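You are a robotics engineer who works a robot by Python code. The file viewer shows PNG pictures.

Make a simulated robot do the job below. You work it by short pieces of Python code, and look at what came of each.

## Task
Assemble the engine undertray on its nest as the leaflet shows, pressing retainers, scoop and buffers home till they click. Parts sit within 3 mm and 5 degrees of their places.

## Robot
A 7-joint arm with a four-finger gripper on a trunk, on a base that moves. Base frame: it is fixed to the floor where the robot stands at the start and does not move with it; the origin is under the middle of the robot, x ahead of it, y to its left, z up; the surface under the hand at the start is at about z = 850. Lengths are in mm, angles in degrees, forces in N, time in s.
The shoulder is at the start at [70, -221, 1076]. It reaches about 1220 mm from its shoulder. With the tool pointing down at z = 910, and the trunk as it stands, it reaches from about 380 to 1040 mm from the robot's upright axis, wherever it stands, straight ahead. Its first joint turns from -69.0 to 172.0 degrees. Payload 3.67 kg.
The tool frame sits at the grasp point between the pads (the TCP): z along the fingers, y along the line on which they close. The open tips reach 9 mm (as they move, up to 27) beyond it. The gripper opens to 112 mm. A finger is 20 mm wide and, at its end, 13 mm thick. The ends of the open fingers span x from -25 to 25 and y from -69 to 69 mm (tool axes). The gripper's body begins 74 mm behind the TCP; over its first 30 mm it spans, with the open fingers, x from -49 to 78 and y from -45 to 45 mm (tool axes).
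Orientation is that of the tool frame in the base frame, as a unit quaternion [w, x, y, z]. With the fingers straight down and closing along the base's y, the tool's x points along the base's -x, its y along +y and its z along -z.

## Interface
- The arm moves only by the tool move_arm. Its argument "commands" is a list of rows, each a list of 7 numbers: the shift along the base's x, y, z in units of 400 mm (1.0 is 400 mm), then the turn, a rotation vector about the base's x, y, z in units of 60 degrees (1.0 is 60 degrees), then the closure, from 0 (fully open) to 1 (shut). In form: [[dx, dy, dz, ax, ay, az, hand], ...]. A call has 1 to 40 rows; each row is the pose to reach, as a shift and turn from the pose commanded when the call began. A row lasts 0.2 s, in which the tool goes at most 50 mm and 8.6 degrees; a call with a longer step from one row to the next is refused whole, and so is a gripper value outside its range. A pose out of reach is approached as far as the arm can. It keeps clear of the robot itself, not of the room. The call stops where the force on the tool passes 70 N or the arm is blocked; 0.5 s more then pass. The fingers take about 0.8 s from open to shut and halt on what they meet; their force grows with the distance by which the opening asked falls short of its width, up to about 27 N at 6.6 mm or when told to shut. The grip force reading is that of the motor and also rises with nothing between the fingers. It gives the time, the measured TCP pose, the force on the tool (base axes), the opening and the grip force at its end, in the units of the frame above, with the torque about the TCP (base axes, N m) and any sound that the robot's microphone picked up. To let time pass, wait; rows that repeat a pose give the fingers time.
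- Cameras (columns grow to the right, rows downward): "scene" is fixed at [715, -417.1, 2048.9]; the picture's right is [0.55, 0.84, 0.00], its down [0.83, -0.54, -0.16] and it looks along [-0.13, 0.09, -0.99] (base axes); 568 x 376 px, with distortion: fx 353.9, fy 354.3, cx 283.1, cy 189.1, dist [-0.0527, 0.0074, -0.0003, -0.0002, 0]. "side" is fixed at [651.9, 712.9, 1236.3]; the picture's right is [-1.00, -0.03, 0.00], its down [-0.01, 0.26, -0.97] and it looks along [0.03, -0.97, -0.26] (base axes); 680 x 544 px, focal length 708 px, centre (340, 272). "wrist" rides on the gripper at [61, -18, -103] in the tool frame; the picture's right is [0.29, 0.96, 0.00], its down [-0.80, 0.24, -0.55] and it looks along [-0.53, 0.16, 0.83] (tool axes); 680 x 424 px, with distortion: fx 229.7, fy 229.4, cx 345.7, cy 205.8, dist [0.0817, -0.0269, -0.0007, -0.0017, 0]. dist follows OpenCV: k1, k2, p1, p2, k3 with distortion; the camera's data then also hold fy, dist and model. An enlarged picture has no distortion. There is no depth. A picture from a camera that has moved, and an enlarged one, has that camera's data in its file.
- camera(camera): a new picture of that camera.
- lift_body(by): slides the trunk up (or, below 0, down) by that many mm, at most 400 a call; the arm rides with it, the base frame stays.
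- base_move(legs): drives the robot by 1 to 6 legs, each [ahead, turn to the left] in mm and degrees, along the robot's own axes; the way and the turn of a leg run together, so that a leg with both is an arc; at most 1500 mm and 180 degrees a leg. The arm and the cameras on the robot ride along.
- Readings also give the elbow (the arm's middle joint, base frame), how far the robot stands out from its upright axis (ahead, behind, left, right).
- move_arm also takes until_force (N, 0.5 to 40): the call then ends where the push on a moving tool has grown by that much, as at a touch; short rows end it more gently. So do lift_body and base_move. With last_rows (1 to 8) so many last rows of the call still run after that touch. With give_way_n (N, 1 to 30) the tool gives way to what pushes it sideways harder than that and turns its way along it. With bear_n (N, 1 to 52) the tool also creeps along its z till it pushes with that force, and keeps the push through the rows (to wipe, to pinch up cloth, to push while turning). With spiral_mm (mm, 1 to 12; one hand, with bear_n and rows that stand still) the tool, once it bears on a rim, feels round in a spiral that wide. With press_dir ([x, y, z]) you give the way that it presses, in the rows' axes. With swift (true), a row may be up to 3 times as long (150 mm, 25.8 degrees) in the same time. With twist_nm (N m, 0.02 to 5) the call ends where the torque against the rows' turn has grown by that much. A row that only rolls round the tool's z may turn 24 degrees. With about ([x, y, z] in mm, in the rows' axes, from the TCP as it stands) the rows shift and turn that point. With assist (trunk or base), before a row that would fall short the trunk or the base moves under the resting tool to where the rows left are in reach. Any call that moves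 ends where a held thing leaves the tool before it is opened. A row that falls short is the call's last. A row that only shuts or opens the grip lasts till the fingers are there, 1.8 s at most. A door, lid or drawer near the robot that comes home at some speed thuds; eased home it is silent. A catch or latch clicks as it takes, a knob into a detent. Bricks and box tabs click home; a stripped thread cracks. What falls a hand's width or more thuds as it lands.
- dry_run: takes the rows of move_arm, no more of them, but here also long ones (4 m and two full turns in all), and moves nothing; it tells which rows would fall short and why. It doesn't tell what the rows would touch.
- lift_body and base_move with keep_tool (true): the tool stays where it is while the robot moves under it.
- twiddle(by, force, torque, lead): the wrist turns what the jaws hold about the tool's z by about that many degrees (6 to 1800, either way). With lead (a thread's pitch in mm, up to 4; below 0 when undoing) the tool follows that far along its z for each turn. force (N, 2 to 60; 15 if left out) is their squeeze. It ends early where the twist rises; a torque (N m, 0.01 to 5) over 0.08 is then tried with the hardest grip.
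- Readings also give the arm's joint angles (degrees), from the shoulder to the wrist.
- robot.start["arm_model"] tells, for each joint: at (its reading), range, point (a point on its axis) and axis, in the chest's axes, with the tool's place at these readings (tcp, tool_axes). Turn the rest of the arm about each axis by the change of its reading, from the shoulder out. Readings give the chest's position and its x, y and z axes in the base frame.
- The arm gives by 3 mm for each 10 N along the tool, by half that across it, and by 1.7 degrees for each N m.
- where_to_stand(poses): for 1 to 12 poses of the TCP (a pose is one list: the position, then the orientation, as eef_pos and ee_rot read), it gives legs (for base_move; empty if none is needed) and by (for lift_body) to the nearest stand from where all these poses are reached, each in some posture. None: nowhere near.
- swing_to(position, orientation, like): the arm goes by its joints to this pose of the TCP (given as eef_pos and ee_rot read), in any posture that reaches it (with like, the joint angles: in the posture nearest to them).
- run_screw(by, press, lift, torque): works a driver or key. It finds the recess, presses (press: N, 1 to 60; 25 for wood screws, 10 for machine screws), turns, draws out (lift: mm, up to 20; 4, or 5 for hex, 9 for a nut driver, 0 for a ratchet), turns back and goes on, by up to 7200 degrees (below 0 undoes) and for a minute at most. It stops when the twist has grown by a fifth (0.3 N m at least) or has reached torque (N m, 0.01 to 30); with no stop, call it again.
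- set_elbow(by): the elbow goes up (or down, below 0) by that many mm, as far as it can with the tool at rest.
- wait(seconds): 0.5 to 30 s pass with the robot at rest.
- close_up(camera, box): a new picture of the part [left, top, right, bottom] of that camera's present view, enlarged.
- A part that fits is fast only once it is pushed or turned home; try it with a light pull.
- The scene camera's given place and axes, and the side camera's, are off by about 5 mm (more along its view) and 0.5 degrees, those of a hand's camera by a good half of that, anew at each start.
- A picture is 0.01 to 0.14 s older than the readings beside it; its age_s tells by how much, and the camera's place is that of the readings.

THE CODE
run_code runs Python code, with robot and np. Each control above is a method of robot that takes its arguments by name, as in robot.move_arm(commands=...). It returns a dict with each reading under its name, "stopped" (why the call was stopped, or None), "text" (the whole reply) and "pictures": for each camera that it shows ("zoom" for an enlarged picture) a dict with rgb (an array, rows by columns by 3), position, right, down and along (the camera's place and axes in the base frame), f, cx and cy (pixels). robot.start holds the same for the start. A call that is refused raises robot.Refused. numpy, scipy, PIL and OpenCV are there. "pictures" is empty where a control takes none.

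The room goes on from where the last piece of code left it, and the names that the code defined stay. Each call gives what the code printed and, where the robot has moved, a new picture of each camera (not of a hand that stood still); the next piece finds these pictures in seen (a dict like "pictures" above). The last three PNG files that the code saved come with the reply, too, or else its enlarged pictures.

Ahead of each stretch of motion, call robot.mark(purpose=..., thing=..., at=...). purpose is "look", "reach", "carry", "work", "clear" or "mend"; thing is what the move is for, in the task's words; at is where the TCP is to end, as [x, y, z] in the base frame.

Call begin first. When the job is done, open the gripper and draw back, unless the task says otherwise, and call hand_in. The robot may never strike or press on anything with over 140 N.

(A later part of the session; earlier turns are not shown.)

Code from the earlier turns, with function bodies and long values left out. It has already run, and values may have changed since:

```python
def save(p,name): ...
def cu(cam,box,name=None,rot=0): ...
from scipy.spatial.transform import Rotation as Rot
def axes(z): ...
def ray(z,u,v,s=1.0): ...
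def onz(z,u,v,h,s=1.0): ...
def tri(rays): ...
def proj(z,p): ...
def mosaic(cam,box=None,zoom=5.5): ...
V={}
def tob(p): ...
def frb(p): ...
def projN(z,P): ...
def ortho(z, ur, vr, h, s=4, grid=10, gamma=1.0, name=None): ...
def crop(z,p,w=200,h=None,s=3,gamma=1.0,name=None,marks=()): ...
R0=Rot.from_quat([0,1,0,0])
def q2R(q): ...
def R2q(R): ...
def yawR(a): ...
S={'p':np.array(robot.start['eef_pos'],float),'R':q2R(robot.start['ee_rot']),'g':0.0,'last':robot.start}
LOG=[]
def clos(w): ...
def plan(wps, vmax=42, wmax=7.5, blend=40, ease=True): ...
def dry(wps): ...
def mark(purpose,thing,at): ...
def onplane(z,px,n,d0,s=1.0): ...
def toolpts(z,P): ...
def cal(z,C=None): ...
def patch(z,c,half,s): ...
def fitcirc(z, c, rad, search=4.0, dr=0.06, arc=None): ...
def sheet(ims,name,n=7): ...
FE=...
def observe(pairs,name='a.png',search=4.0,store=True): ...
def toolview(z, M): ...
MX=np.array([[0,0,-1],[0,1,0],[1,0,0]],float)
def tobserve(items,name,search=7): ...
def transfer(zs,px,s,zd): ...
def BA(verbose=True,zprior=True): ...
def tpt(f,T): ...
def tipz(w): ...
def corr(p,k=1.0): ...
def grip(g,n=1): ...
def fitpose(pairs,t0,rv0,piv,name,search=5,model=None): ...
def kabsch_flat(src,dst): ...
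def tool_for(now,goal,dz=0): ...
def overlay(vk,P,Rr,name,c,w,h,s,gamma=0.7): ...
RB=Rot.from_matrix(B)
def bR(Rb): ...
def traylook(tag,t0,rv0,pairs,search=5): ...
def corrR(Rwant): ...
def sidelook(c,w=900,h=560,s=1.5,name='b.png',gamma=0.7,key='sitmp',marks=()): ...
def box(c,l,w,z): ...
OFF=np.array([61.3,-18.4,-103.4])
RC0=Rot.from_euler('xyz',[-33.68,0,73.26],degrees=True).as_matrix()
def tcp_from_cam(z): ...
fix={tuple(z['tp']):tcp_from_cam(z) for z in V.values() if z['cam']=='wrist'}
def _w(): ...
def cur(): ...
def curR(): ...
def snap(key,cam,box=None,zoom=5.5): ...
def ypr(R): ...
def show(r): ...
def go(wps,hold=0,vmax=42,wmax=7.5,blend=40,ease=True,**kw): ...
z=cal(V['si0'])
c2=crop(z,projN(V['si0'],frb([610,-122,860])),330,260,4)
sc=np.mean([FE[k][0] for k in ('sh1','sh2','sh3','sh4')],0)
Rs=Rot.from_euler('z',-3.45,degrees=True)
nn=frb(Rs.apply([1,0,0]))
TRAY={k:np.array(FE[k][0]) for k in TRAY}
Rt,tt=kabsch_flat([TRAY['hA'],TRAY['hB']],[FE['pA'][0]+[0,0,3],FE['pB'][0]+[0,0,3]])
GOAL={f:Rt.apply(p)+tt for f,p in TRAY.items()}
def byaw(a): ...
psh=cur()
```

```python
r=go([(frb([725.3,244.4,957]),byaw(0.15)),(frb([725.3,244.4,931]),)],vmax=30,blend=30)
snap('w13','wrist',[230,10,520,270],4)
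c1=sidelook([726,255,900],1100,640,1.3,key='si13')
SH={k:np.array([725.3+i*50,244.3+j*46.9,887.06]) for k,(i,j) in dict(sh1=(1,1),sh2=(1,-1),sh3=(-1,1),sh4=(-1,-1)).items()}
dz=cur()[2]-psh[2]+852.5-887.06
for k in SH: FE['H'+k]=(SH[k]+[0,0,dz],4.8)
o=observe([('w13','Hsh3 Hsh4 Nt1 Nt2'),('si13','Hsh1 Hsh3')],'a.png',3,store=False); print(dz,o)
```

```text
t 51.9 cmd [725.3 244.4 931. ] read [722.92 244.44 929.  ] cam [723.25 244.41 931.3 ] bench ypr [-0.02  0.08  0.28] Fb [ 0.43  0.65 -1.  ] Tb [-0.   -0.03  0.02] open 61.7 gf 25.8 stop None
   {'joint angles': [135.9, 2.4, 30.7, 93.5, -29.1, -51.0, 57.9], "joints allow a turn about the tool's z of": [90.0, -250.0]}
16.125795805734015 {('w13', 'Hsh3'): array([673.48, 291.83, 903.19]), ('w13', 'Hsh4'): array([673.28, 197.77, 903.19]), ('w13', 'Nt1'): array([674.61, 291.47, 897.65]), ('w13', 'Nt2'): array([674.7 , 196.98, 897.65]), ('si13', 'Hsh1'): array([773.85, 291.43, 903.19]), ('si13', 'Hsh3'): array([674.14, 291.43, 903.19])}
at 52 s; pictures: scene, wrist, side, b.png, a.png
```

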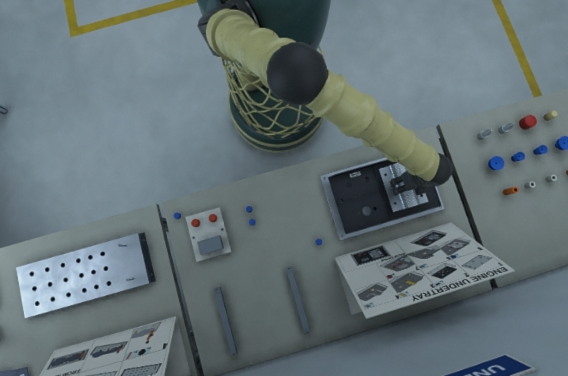

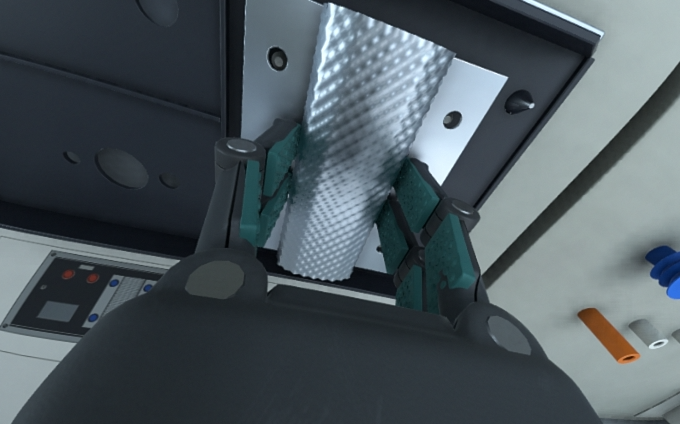

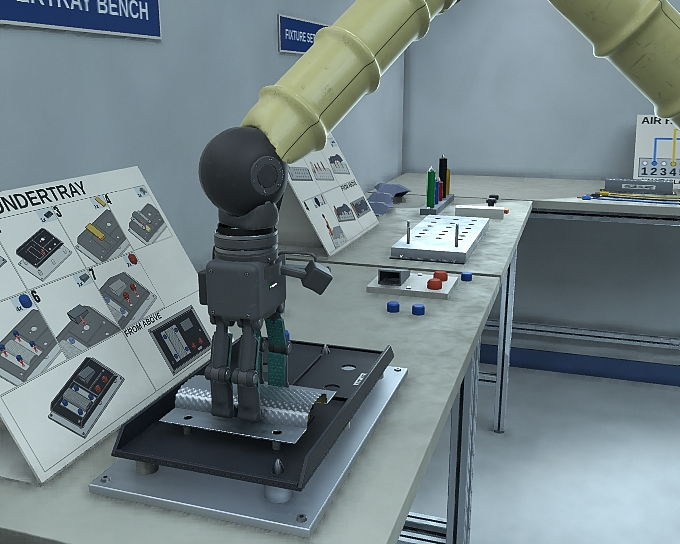

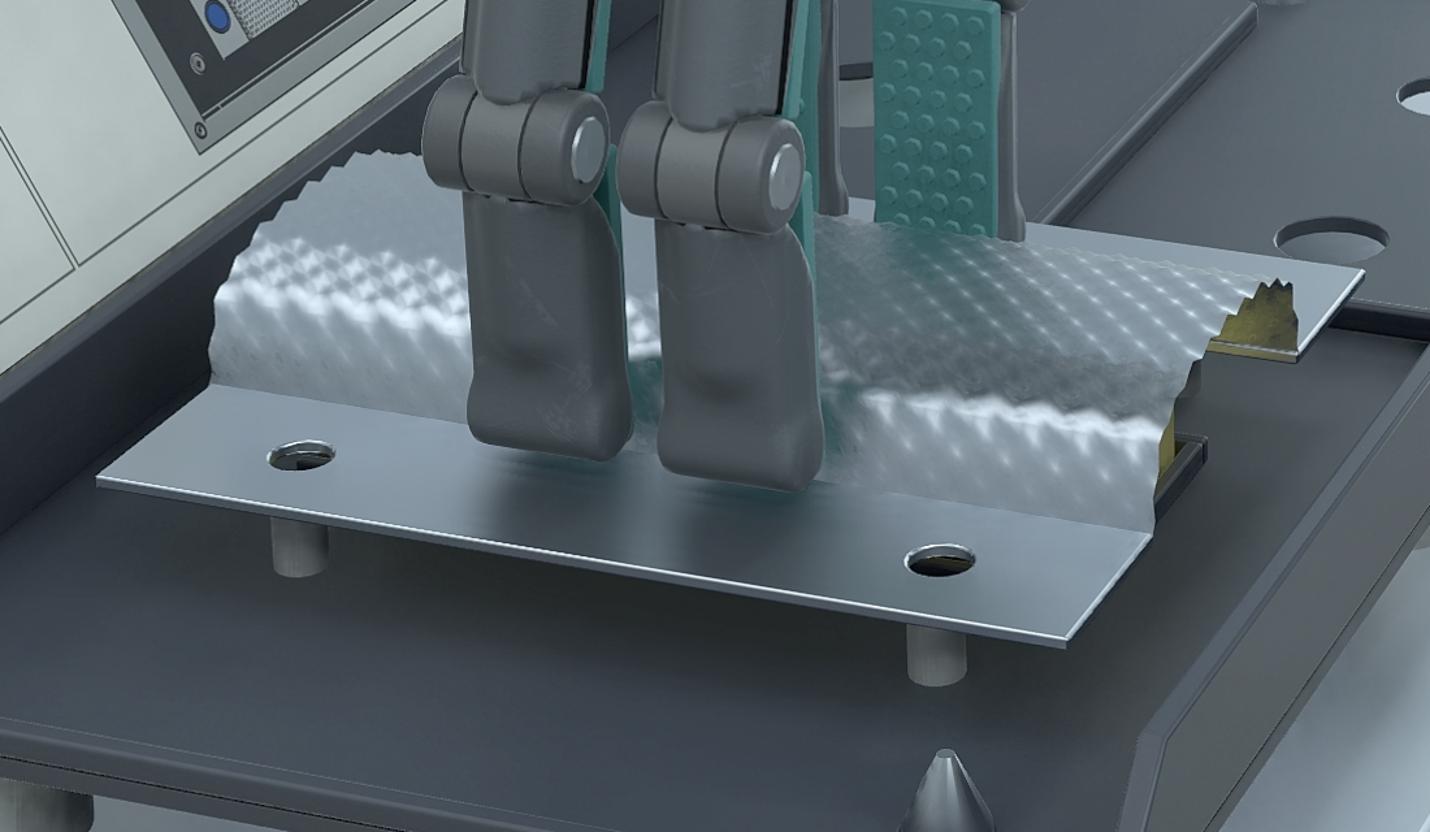

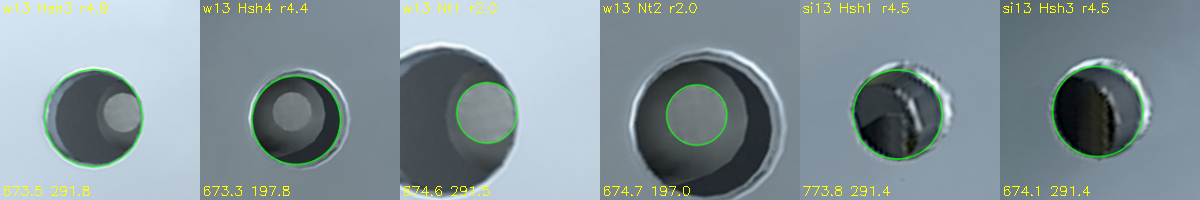

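```python
p1=S['p']+frb([1.1,-0.3,0])
r=go([(p1-[0,0,3],),(p1-[0,0,17.5],)],vmax=4,blend=1,until_force=6)
c1=sidelook([726,255,895],1100,640,1.3,key='si14')
```

```text
t 53.7 cmd [726.4 244.1 913.5] read [725.49 244.6  914.5 ] cam [725.56 245.07 914.16] bench ypr [0.13 0.01 0.23] Fb [-1.15  0.69  2.7 ] Tb [ 0.02 -0.18 -0.01] open 61.7 gf 26.0 stop None
   {'joint angles': [134.9, 1.9, 30.1, 93.6, -29.2, -49.7, 57.9], "joints allow a turn about the tool's z of": [100.0, -250.0]}
at 54 s; pictures: scene, wrist, side, b.png
```

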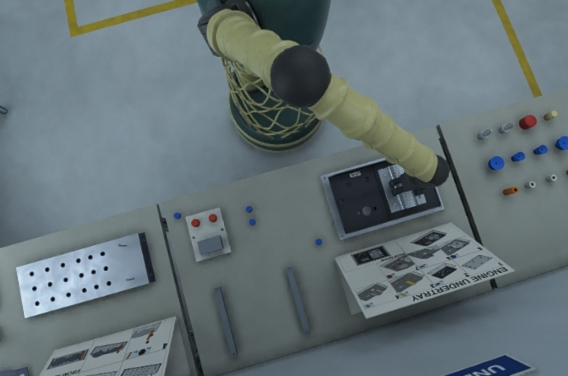

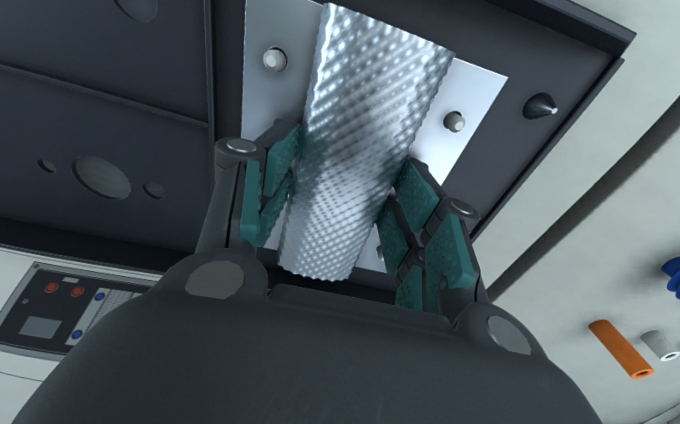

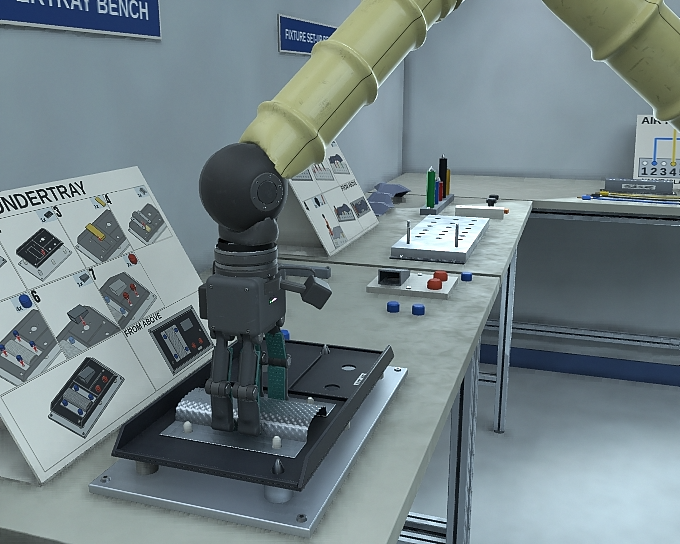

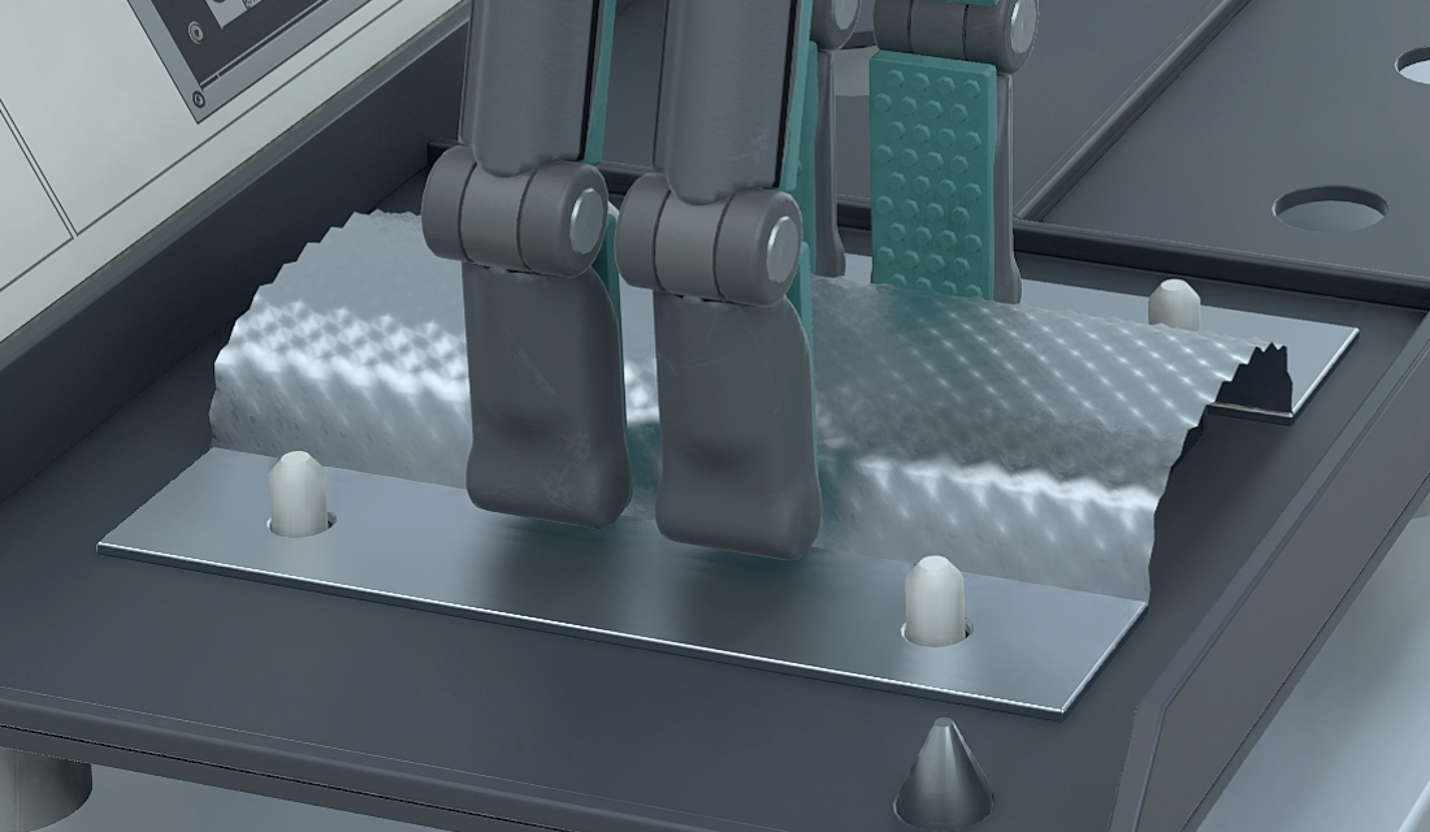

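```python
mark('clear','heat shield',cur()+[0,0,50])
r=go([(S['p']+[0,0,1.0],None,clos(73))],ease=False,hold=1)
XO=14.5
def tcp_for(c,R,z,xo=XO):
    p=frb([c[0],c[1],z])-R.apply([xo,0,0]); return p
Rr=byaw(-90)
pk=tcp_for(FE['c1'][0],Rr,882.1)
wps=[(S['p']+[0,0,55],),(pk+[0,0,90],Rr,clos(32)),(pk+[0,0,16],)]
dry(wps)
mark('reach','retainer',pk)
r=go(wps,blend=40)
snap('w15','wrist',[270,80,420,220],5)
o=observe([('w15','c1')],'a.png',3,store=False); print(o)
c1=sidelook([726,225,895],1200,700,1.2,key='si15')
```

```text
t 54.2 cmd [726.4 244.1 914.5] read [726.03 243.51 912.6 ] cam [725.92 244.56 913.74] bench ypr [0.11 0.11 0.16] Fb [0.1  0.03 0.6 ] Tb [ 0.    0.03 -0.01] open 72.7 gf 0.0 stop None
   {'joint angles': [134.8, 1.9, 30.0, 93.7, -29.2, -49.6, 57.9], "joints allow a turn about the tool's z of": [100.0, -250.0]}
16 every row is in reach
t 57.9 cmd [825.52 -91.05 898.1 ] read [824.4  -90.21 896.7 ] cam [823.58 -90.8  897.7 ] bench ypr [-90.07   0.08  -0.21] Fb [0.77 0.23 0.6 ] Tb [ 0.02 -0.02 -0.03] open 31.5 gf 0.1 stop None
   {'joint angles': [141.5, 10.4, -2.2, 99.8, -10.4, -41.6, 106.6], "joints allow a turn about the tool's z of": [100.0, -320.0]}
{('w15', 'c1'): array([825.66, -76.38, 865.59])}
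at 58 s; pictures: scene, wrist, side, a.png, b.png
```

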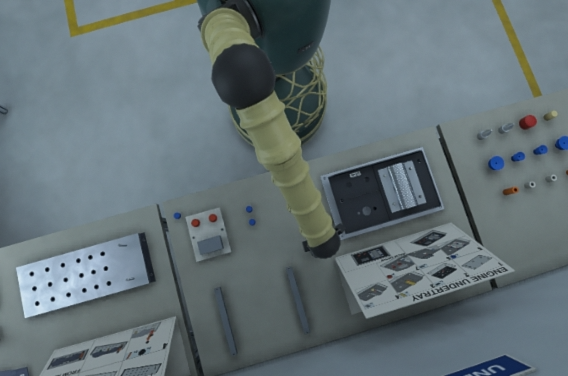

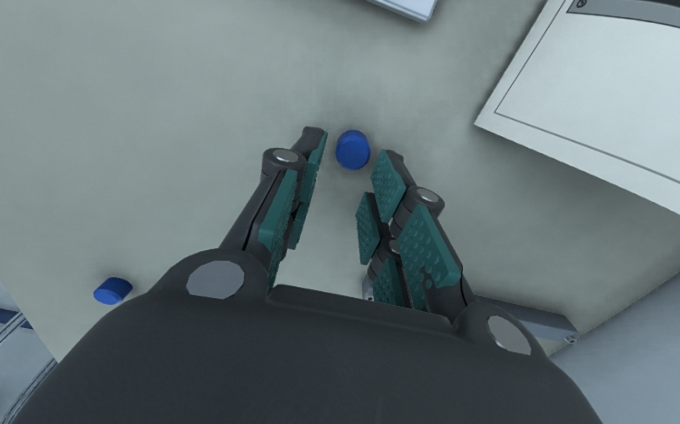

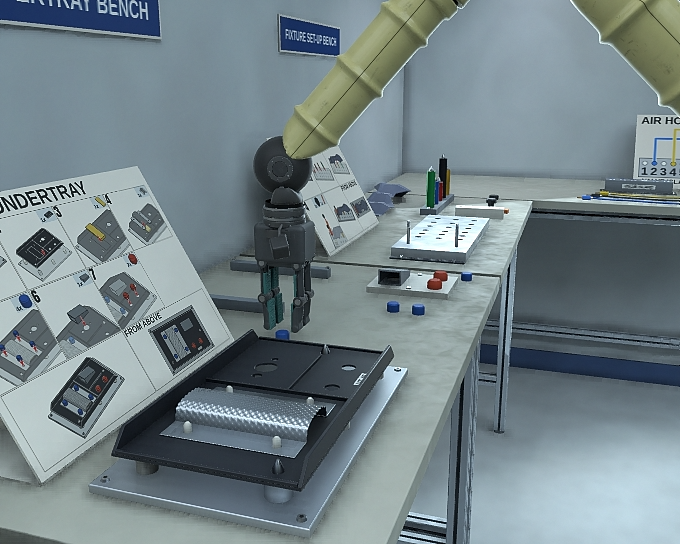

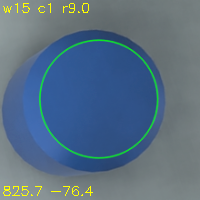

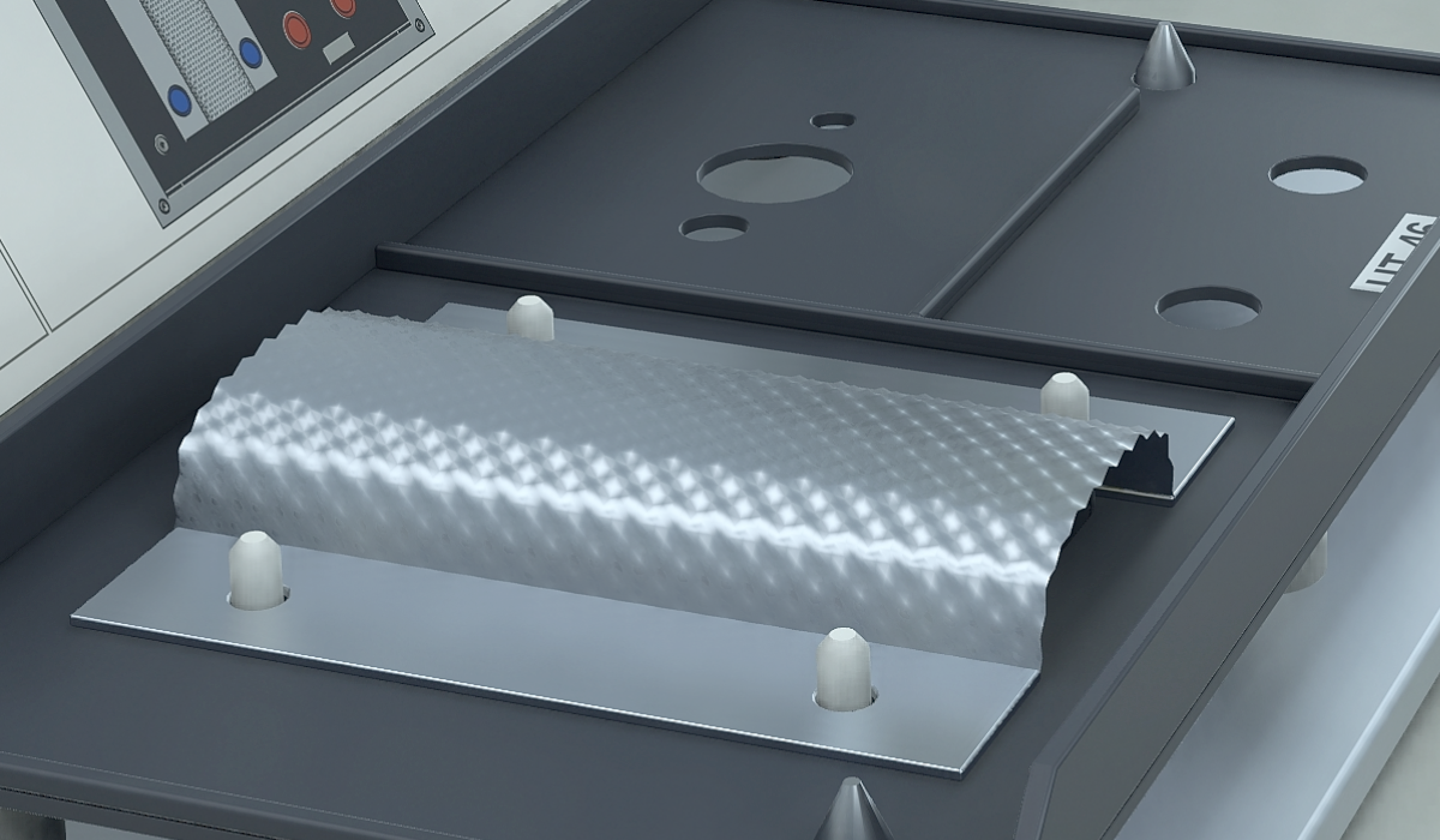

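```python
pk=tcp_for(o[('w15','c1')],Rr,882.0)
r=go([(corr(pk,0.7),)],vmax=8)
r=grip(1.0,1)
def inhand(key,rad,ztop,name='a.png',xo=XO,search=3):
    # top face of a held round part, in tool coords
    snap(key,'wrist',[285,95,415,205],5)
    MZ=np.diag([1.,-1,-1]); zz=toolview(cal(V[key]),MZ); c,rr,im=fitcirc(zz,MZ@np.array([xo,0,ztop]),rad,search)
    t=MZ.T@c; print('in hand',t,'r',round(rr,2))
    a=np.linspace(0,2*np.pi,50); z=cal(V[key])
    crop(z,toolpts(z,t)[0],520,440,2,0.75,name,[toolpts(z,t+np.c_[rr*np.cos(a),rr*np.sin(a),0*a])])
    return t
zt_=cur()[2]-865.6
th=inhand('w16',9,zt_)
sidelook([825,-80,885],420,380,2.5);
```

```text
t 59.0 cmd [827.01 -91.05 882.28] read [825.28 -91.72 881.3 ] cam [823.66 -90.86 881.57] bench ypr [-90.02   0.06  -0.08] Fb [-0.39 -0.43  0.4 ] Tb [0.03 0.01 0.  ] open 31.5 gf 0.0 stop None
   {'joint angles': [140.2, 10.4, -2.4, 99.7, -10.3, -40.3, 106.4], "joints allow a turn about the tool's z of": [100.0, -320.0]}
t 59.6 cmd [827.01 -91.05 882.28] read [825.81 -90.72 880.7 ] cam [824.88 -90.36 881.68] bench ypr [-90.09   0.04  -0.17] Fb [ 0.14  0.57 -0.4 ] Tb [-0.    0.04  0.02] open 22.1 gf 27.0 stop None
   {'mean force': [-0.01, 0.12, -0.33], 'joint angles': [140.2, 10.4, -2.3, 99.7, -10.2, -40.3, 106.4], "joints allow a turn about the tool's z of": [100.0, -320.0]}
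in hand [14.43  0.02 16.08] r 8.99
at 60 s; pictures: scene, wrist, side, a.png, b.png
```

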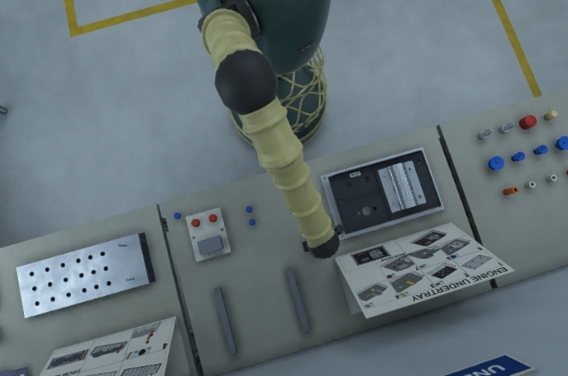

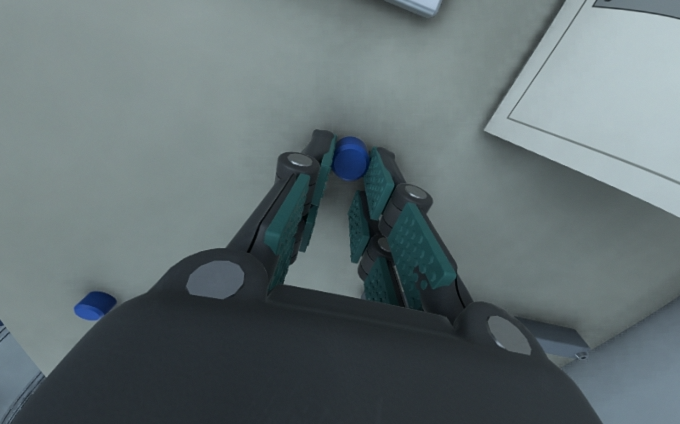

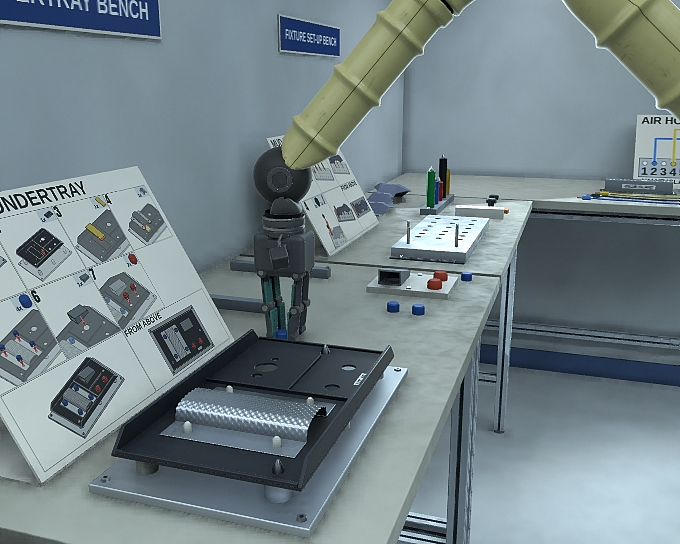

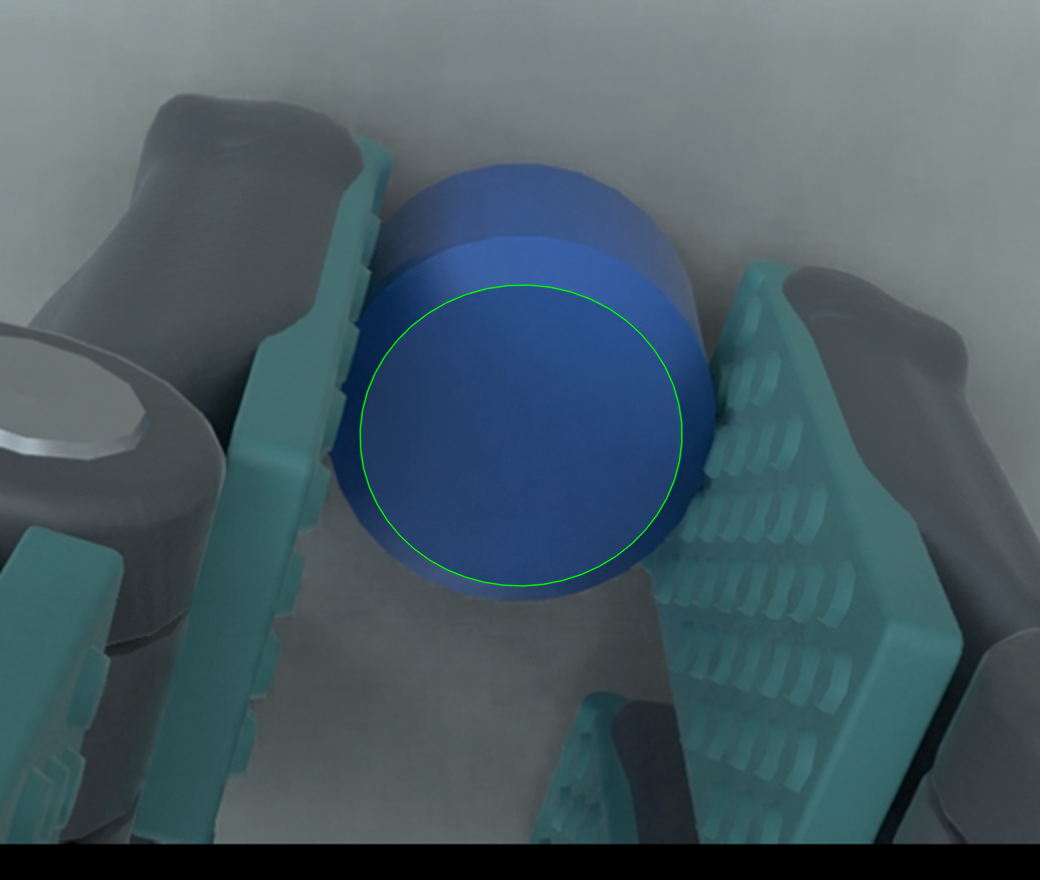

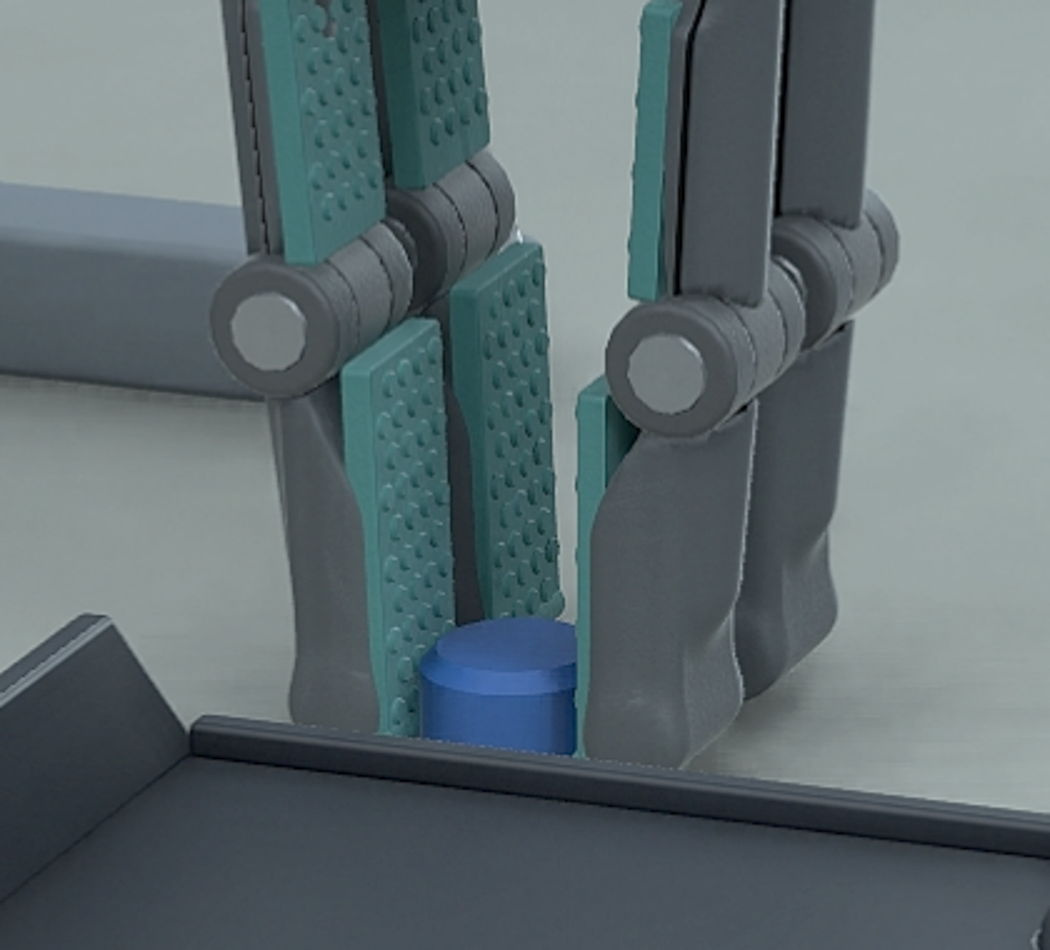

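```python
ST={'t1':np.array([675.3,291.0,897.65]),'t2':np.array([675.4,197.1,897.65]),'t3':np.array([775.4,197.3,897.65]),'t4':np.array([775.2,291.2,897.65])}
for k in ST: FE['N'+k]=(ST[k].copy(),2.05)
pl=tcp_for(ST['t3'],Rr,917.2,th[0])
mark('carry','retainer',pl)
r=go([(S['p']+[0,0,78],),(pl+[0,0,43],),(pl+frb([1,0,15.5]),)],vmax=34,blend=30)
def circ(c,r):
    a=np.linspace(0,2*np.pi,50); return frb(c)+np.c_[r*np.cos(a),r*np.sin(a),0*a]
def wsnap(key,pts,m=35):
    z=robot.camera(camera='wrist')['pictures']['wrist']; q=np.array([proj(z,frb(p)) for p in pts]); return snap(key,'wrist',[q[:,0].min()-m,q[:,1].min()-m,q[:,0].max()+m,q[:,1].max()+m],5)
def hovercheck(tag,tgt,ref):
    th=inhand('wh'+tag,9,zt_)
    wsnap('wr'+tag,[ST[ref]])
    o=observe([('wr'+tag,'N'+ref)],'c.png',3,store=False); off=list(o.values())[0]-ST[ref]
    c=tob(cur()+curR().apply(th+[0,0,14.5])); print('ref off',off,'retainer base',c-off,'need',ST[tgt]+off-c)
    cc=c-off
    sidelook(ST[tgt]+[0,0,10],360,300,3,marks=[circ(ST[tgt],2),circ(cc,11),circ(cc+[0,0,14.5],9)])
    return ST[tgt]+off-c
need=hovercheck('17','t3','t2')
```

```text
t 62.6 cmd [776.4  182.87 932.7 ] read [773.86 182.84 932.5 ] cam [775.41 182.41 931.41] bench ypr [-90.1    0.08  -0.12] Fb [ 0.52 -0.68  0.1 ] Tb [ 0.02 -0.   -0.01] open 22.1 gf 27.1 stop None
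   {'joint angles': [140.4, -8.0, 10.7, 91.9, -1.1, -47.9, 121.1], "joints allow a turn about the tool's z of": [30.0, -340.0]}
in hand [14.41  0.02 16.08] r 8.99
ref off [1.73 0.15 0.  ] retainer base [773.68 196.61 900.8 ] need [ 1.72  0.69 -3.15]
at 63 s; pictures: scene, wrist, side, a.png, c.png, b.png
```

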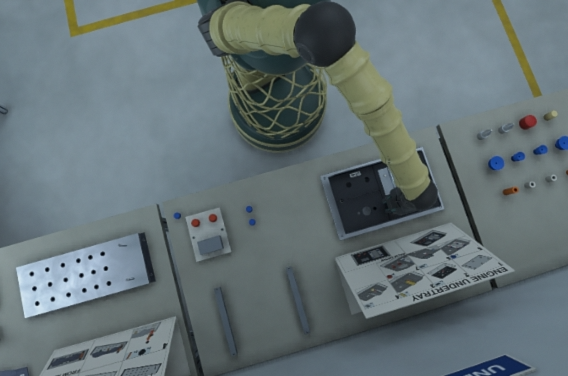

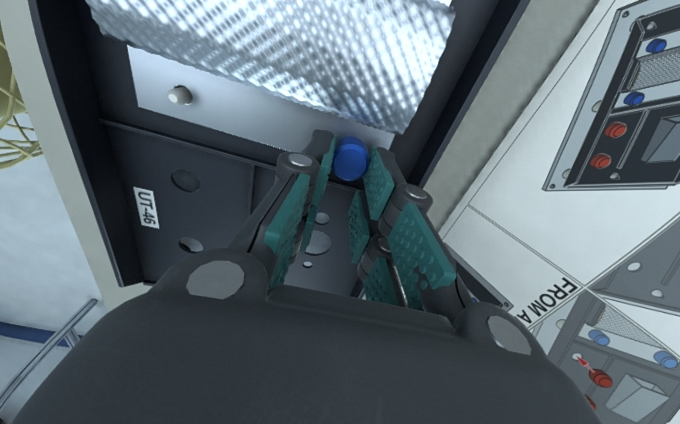

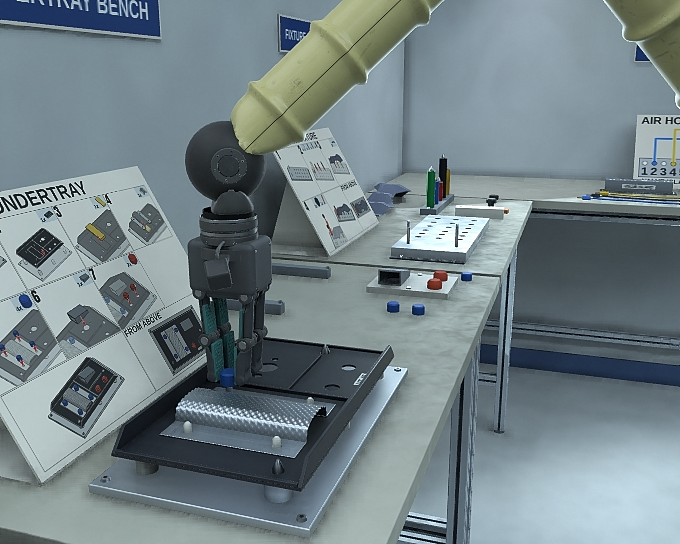

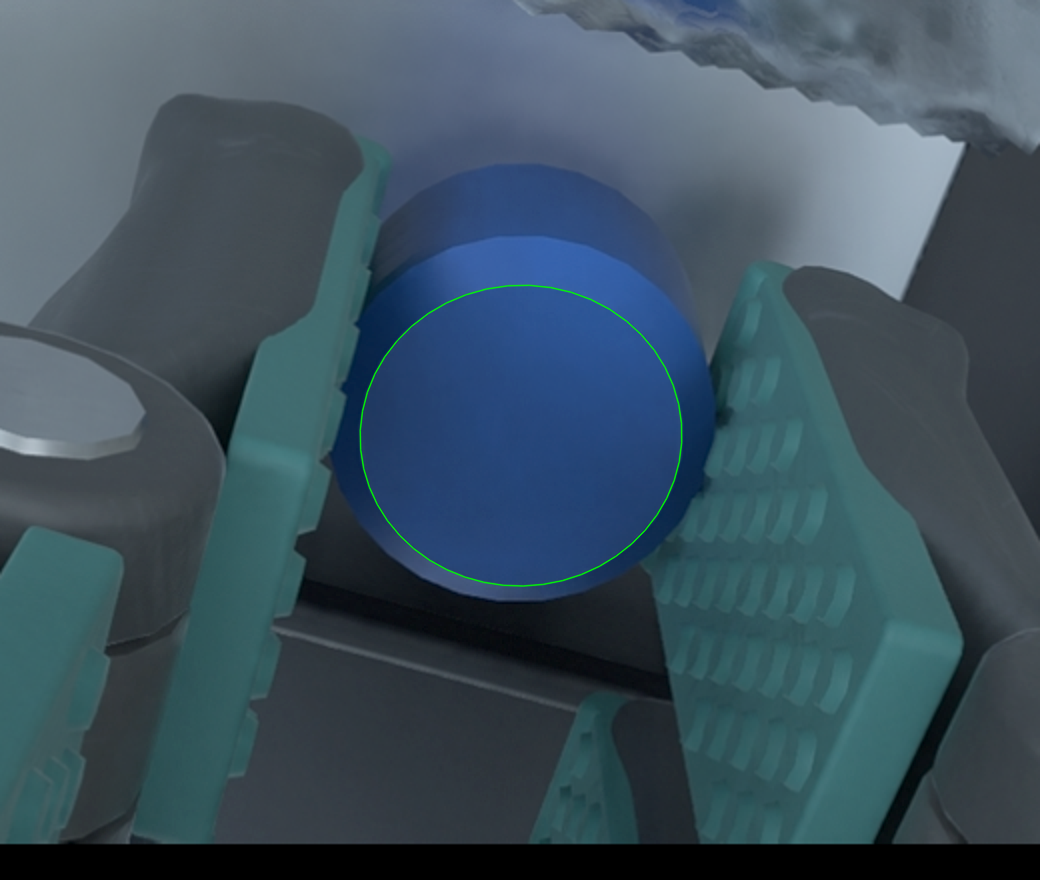

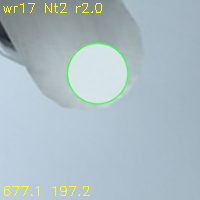

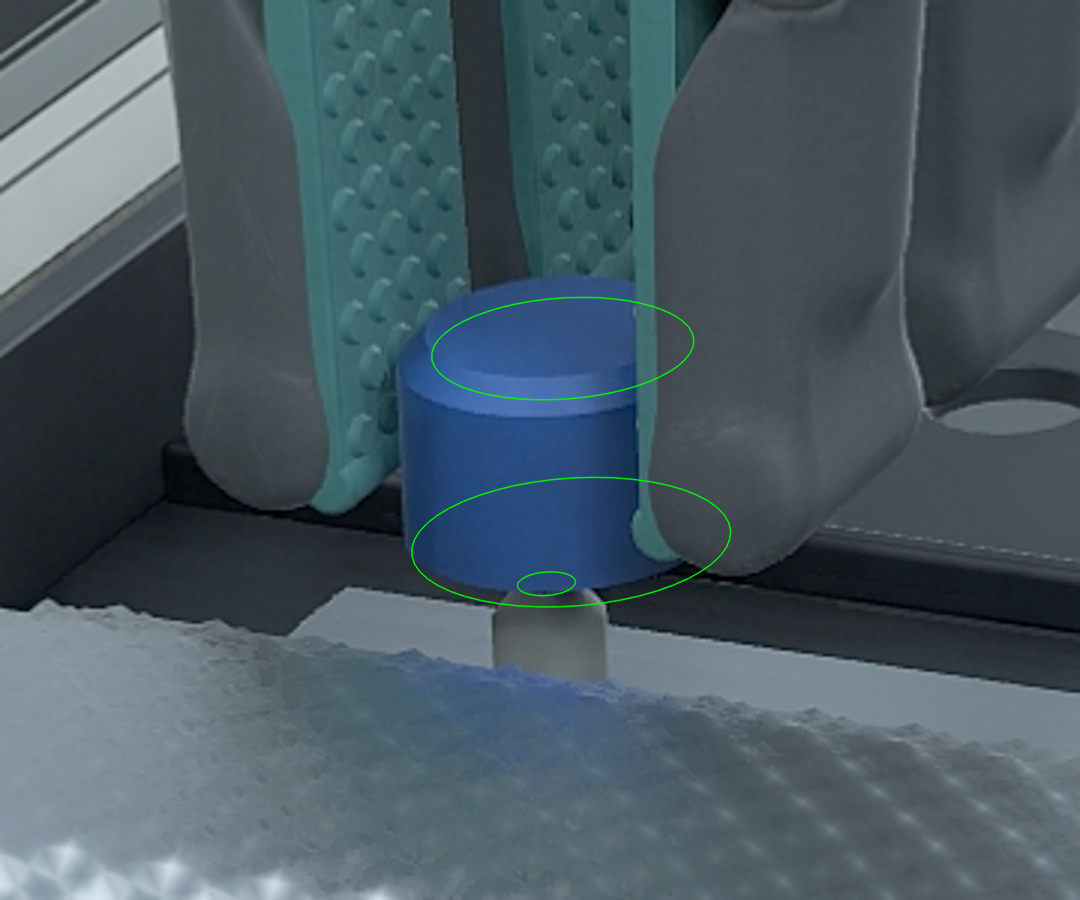

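```python
def locate(wk,feats,sk=None,tfeats=(),name='c.png'):
    # true = given + d (bench axes)
    rays=[];ims=[]
    z=cal(V[wk]); o=tob(z['position'])
    for f in feats:
        c,rr,im=fitcirc(z,FE[f][0],FE[f][1],3); d=(c-o)/np.linalg.norm(c-o); rays.append((np.array(FE[f][0])-o,d)); ims.append(im)
    if sk:
        z=cal(V[sk]); o=tob(z['position'])
        for p,rad,M in tfeats:
            zz=toolview(z,M); c,rr,im=fitcirc(zz,M@np.array(p,float),rad,4); P=tob(toolpts(z,M.T@c)[0]); d=(P-o)/np.linalg.norm(P-o)
            rays.append((P-tob(toolpts(z,p)[0]),d)); ims.append(im)
    d,res=tri(rays); sheet([(255*(im/255.)**0.7).astype(np.uint8) for im in ims],name); print('delta',d,res); return d
MZ=np.diag([1.,-1,-1])
def dpiv(w,s): return [26.7,s*(w/2+13.1),-78.14+np.sqrt(55.9**2-(w/2+13.1-27.95)**2)]
wsnap('wr17',[ST['t2'],GOAL['hb1'],GOAL['hs2']],25)
sidelook(ST['t3']+[0,0,30],400,480,2)
d=locate('wr17',['Nt2','Nhb1','Nhs2'],'sitmp',[(dpiv(22.1,1),4.3,MX),(dpiv(22.1,-1),4.3,MX)])
c=tob(cur()+curR().apply(th+[0,0,15]))+d; print(c,ST['t3']-c)
crop(cal(V['sitmp']),frb(c),360,300,3,0.7,'b.png',[circ(ST['t3'],2),circ(c,11),circ(c+[0,0,15],9)]);
```

```text
delta [-1.18 -0.08  1.08] [0.3, 0.24, 0.34, 0.56, 0.38]
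[774.24 196.68 901.38] [ 1.16  0.62 -3.73]
at 63 s; pictures: c.png, b.png
```

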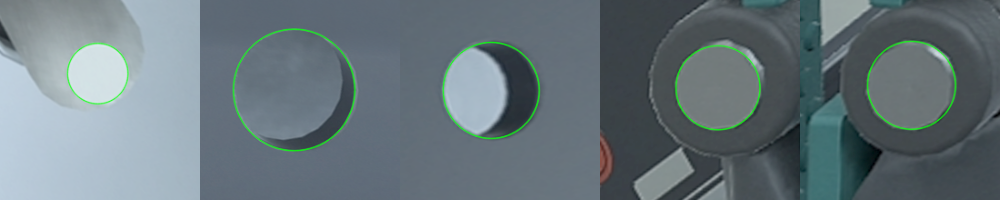

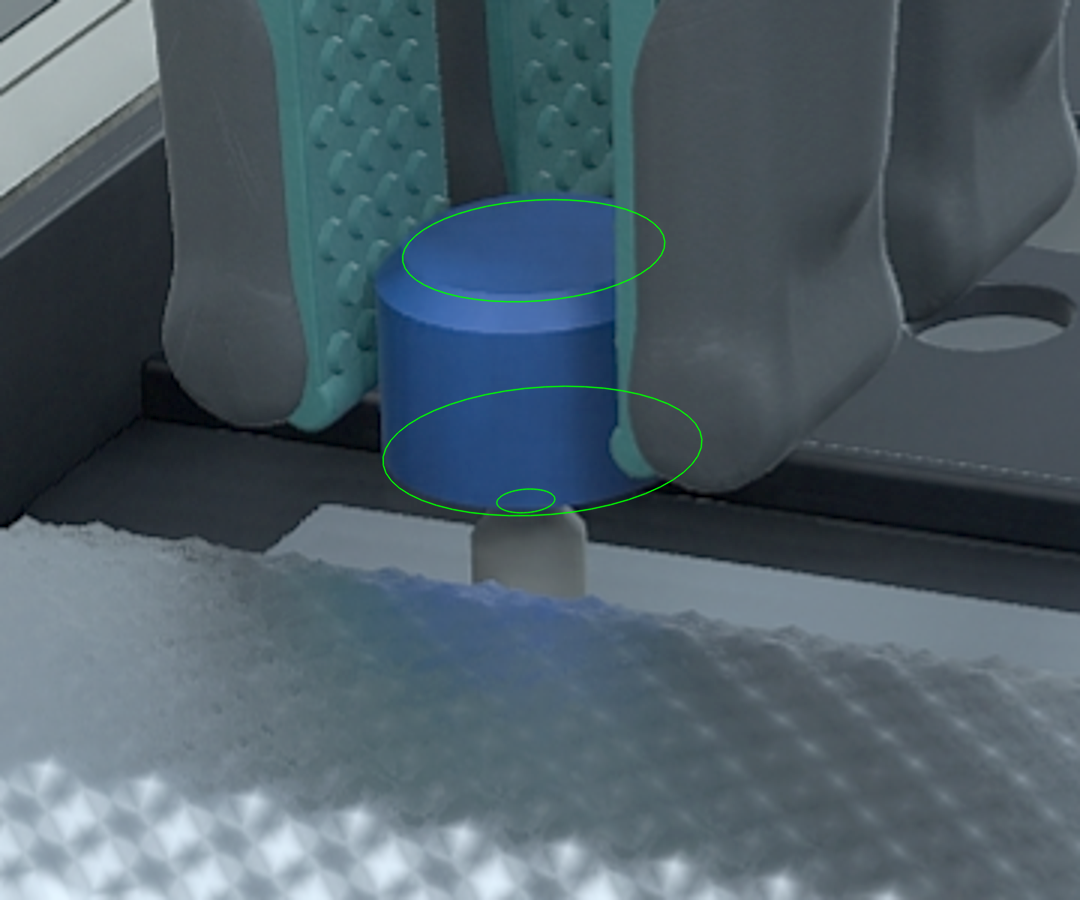

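```python
p1=S['p']+frb([1.0,0.6,0]); seat=p1-[0,0,14.8]
mark('work','retainer',seat)
r=go([(p1-[0,0,1.5],),(seat-[0,0,2],)],vmax=3,blend=1,until_force=8)
th2=inhand('wtmp',9,zt_)
sidelook(ST['t3']+[0,0,10],360,300,2.5,marks=[circ(ST['t3']+[0,0,4.1],9)]);
```

```text
t 64.4 cmd [777.4  183.47 915.9 ] read [776.94 183.37 918.3 ] cam [776.73 182.47 918.86] bench ypr [-89.99   0.01  -0.06] Fb [-1.19 -0.89  4.4 ] Tb [0.04 0.02 0.03] open 22.1 gf 27.2 stop None
   {'joint angles': [139.3, -8.2, 10.4, 91.9, -1.0, -46.9, 120.9], "joints allow a turn about the tool's z of": [40.0, -340.0], 'heard': 'snap'}
in hand [14.42  0.03 16.08] r 8.99
at 64 s; pictures: scene, wrist, side, a.png, b.png
```

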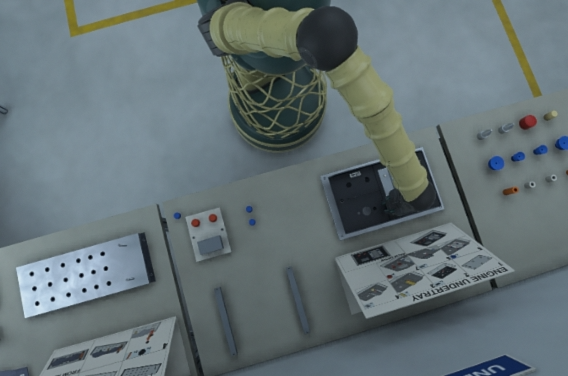

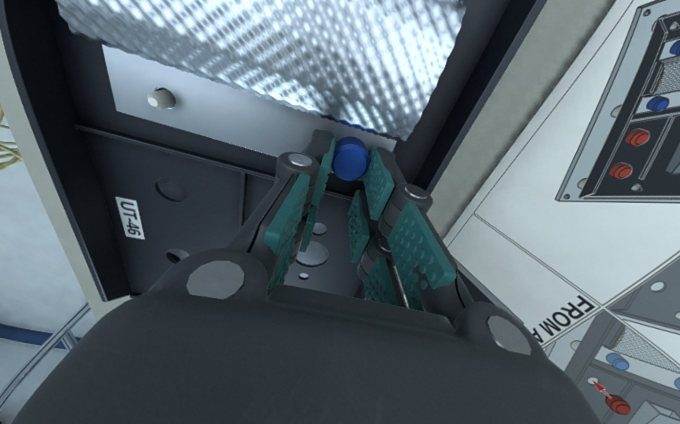

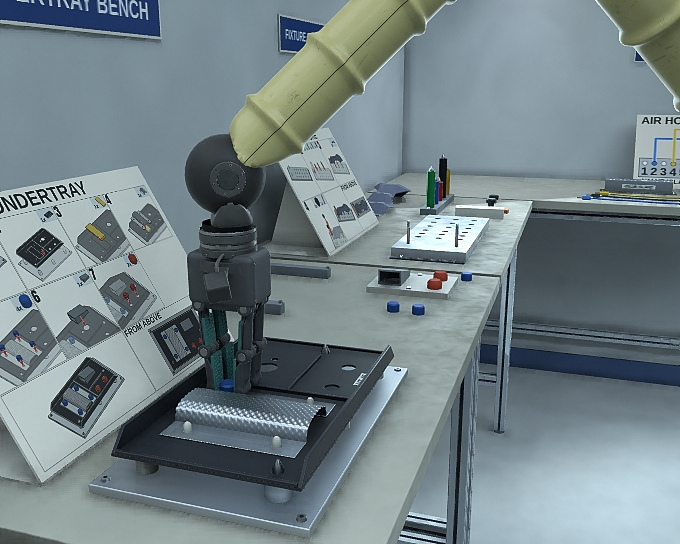

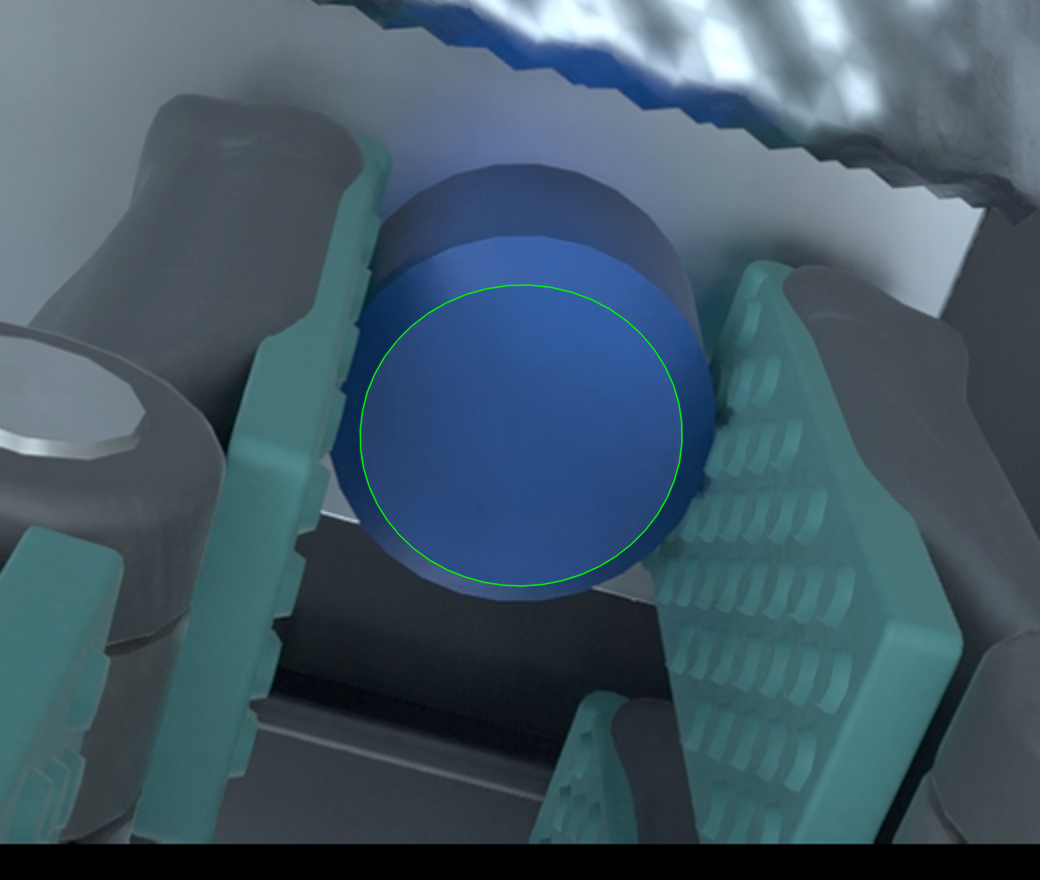

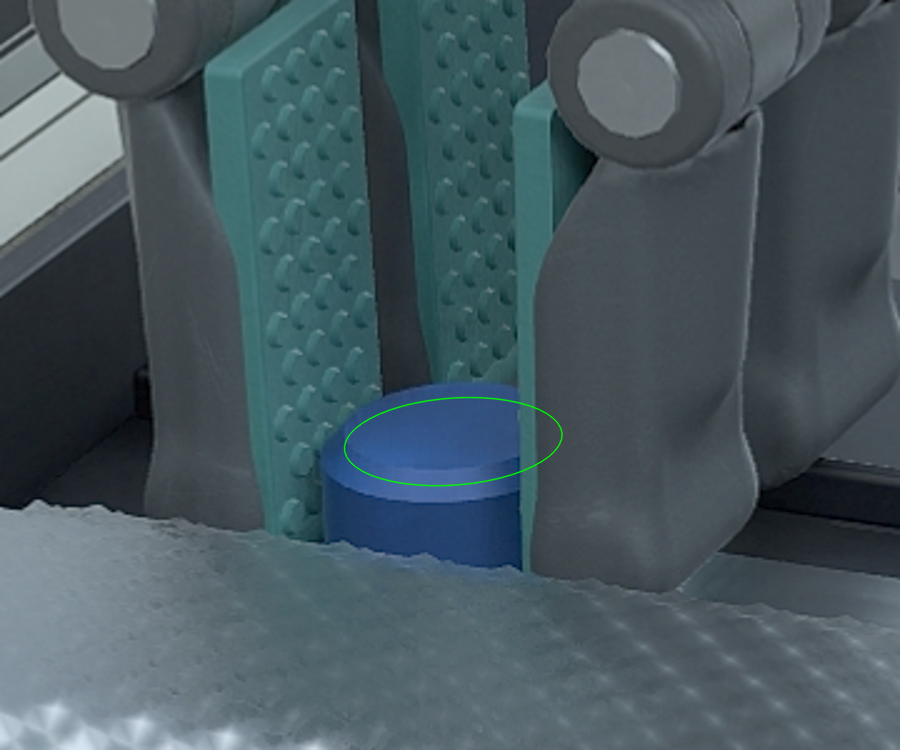

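```python
def topz(c,rad=9,key='sitmp',search=5):
    # height of a round top whose (u,v) is known, from the side camera
    z=cal(V[key]); p,rr,im=fitcirc(z,c,rad,search); o=tob(z['position']); d=p-o
    t=((np.array(c[:2])-o[:2])@d[:2])/(d[:2]@d[:2]); q=o+t*d; print('top',q,'r',round(rr,2)); return q
r=go([(S['p']-[0,0,5],)],vmax=2.5,until_force=20)
sidelook(ST['t3']+[0,0,10],360,300,2.5,name='a.png',marks=[circ(ST['t3']+[0,0,4.4],9)]); topz(ST['t3']+[0,0,4.4]);
```

```text
t 65.6 cmd [777.4  183.47 910.9 ] read [776.87 183.24 917.8 ] cam [774.77 182.63 918.54] bench ypr [-89.99   0.06   0.23] Fb [-3.05 -3.02 16.8 ] Tb [0.19 0.08 0.03] open 22.1 gf 27.3 stop None
   {'joint angles': [139.2, -8.1, 10.5, 91.9, -0.9, -46.5, 120.8], "joints allow a turn about the tool's z of": [40.0, -340.0]}
top [775.61 197.41 903.14] r 8.93
at 66 s; pictures: scene, wrist, side, a.png
```

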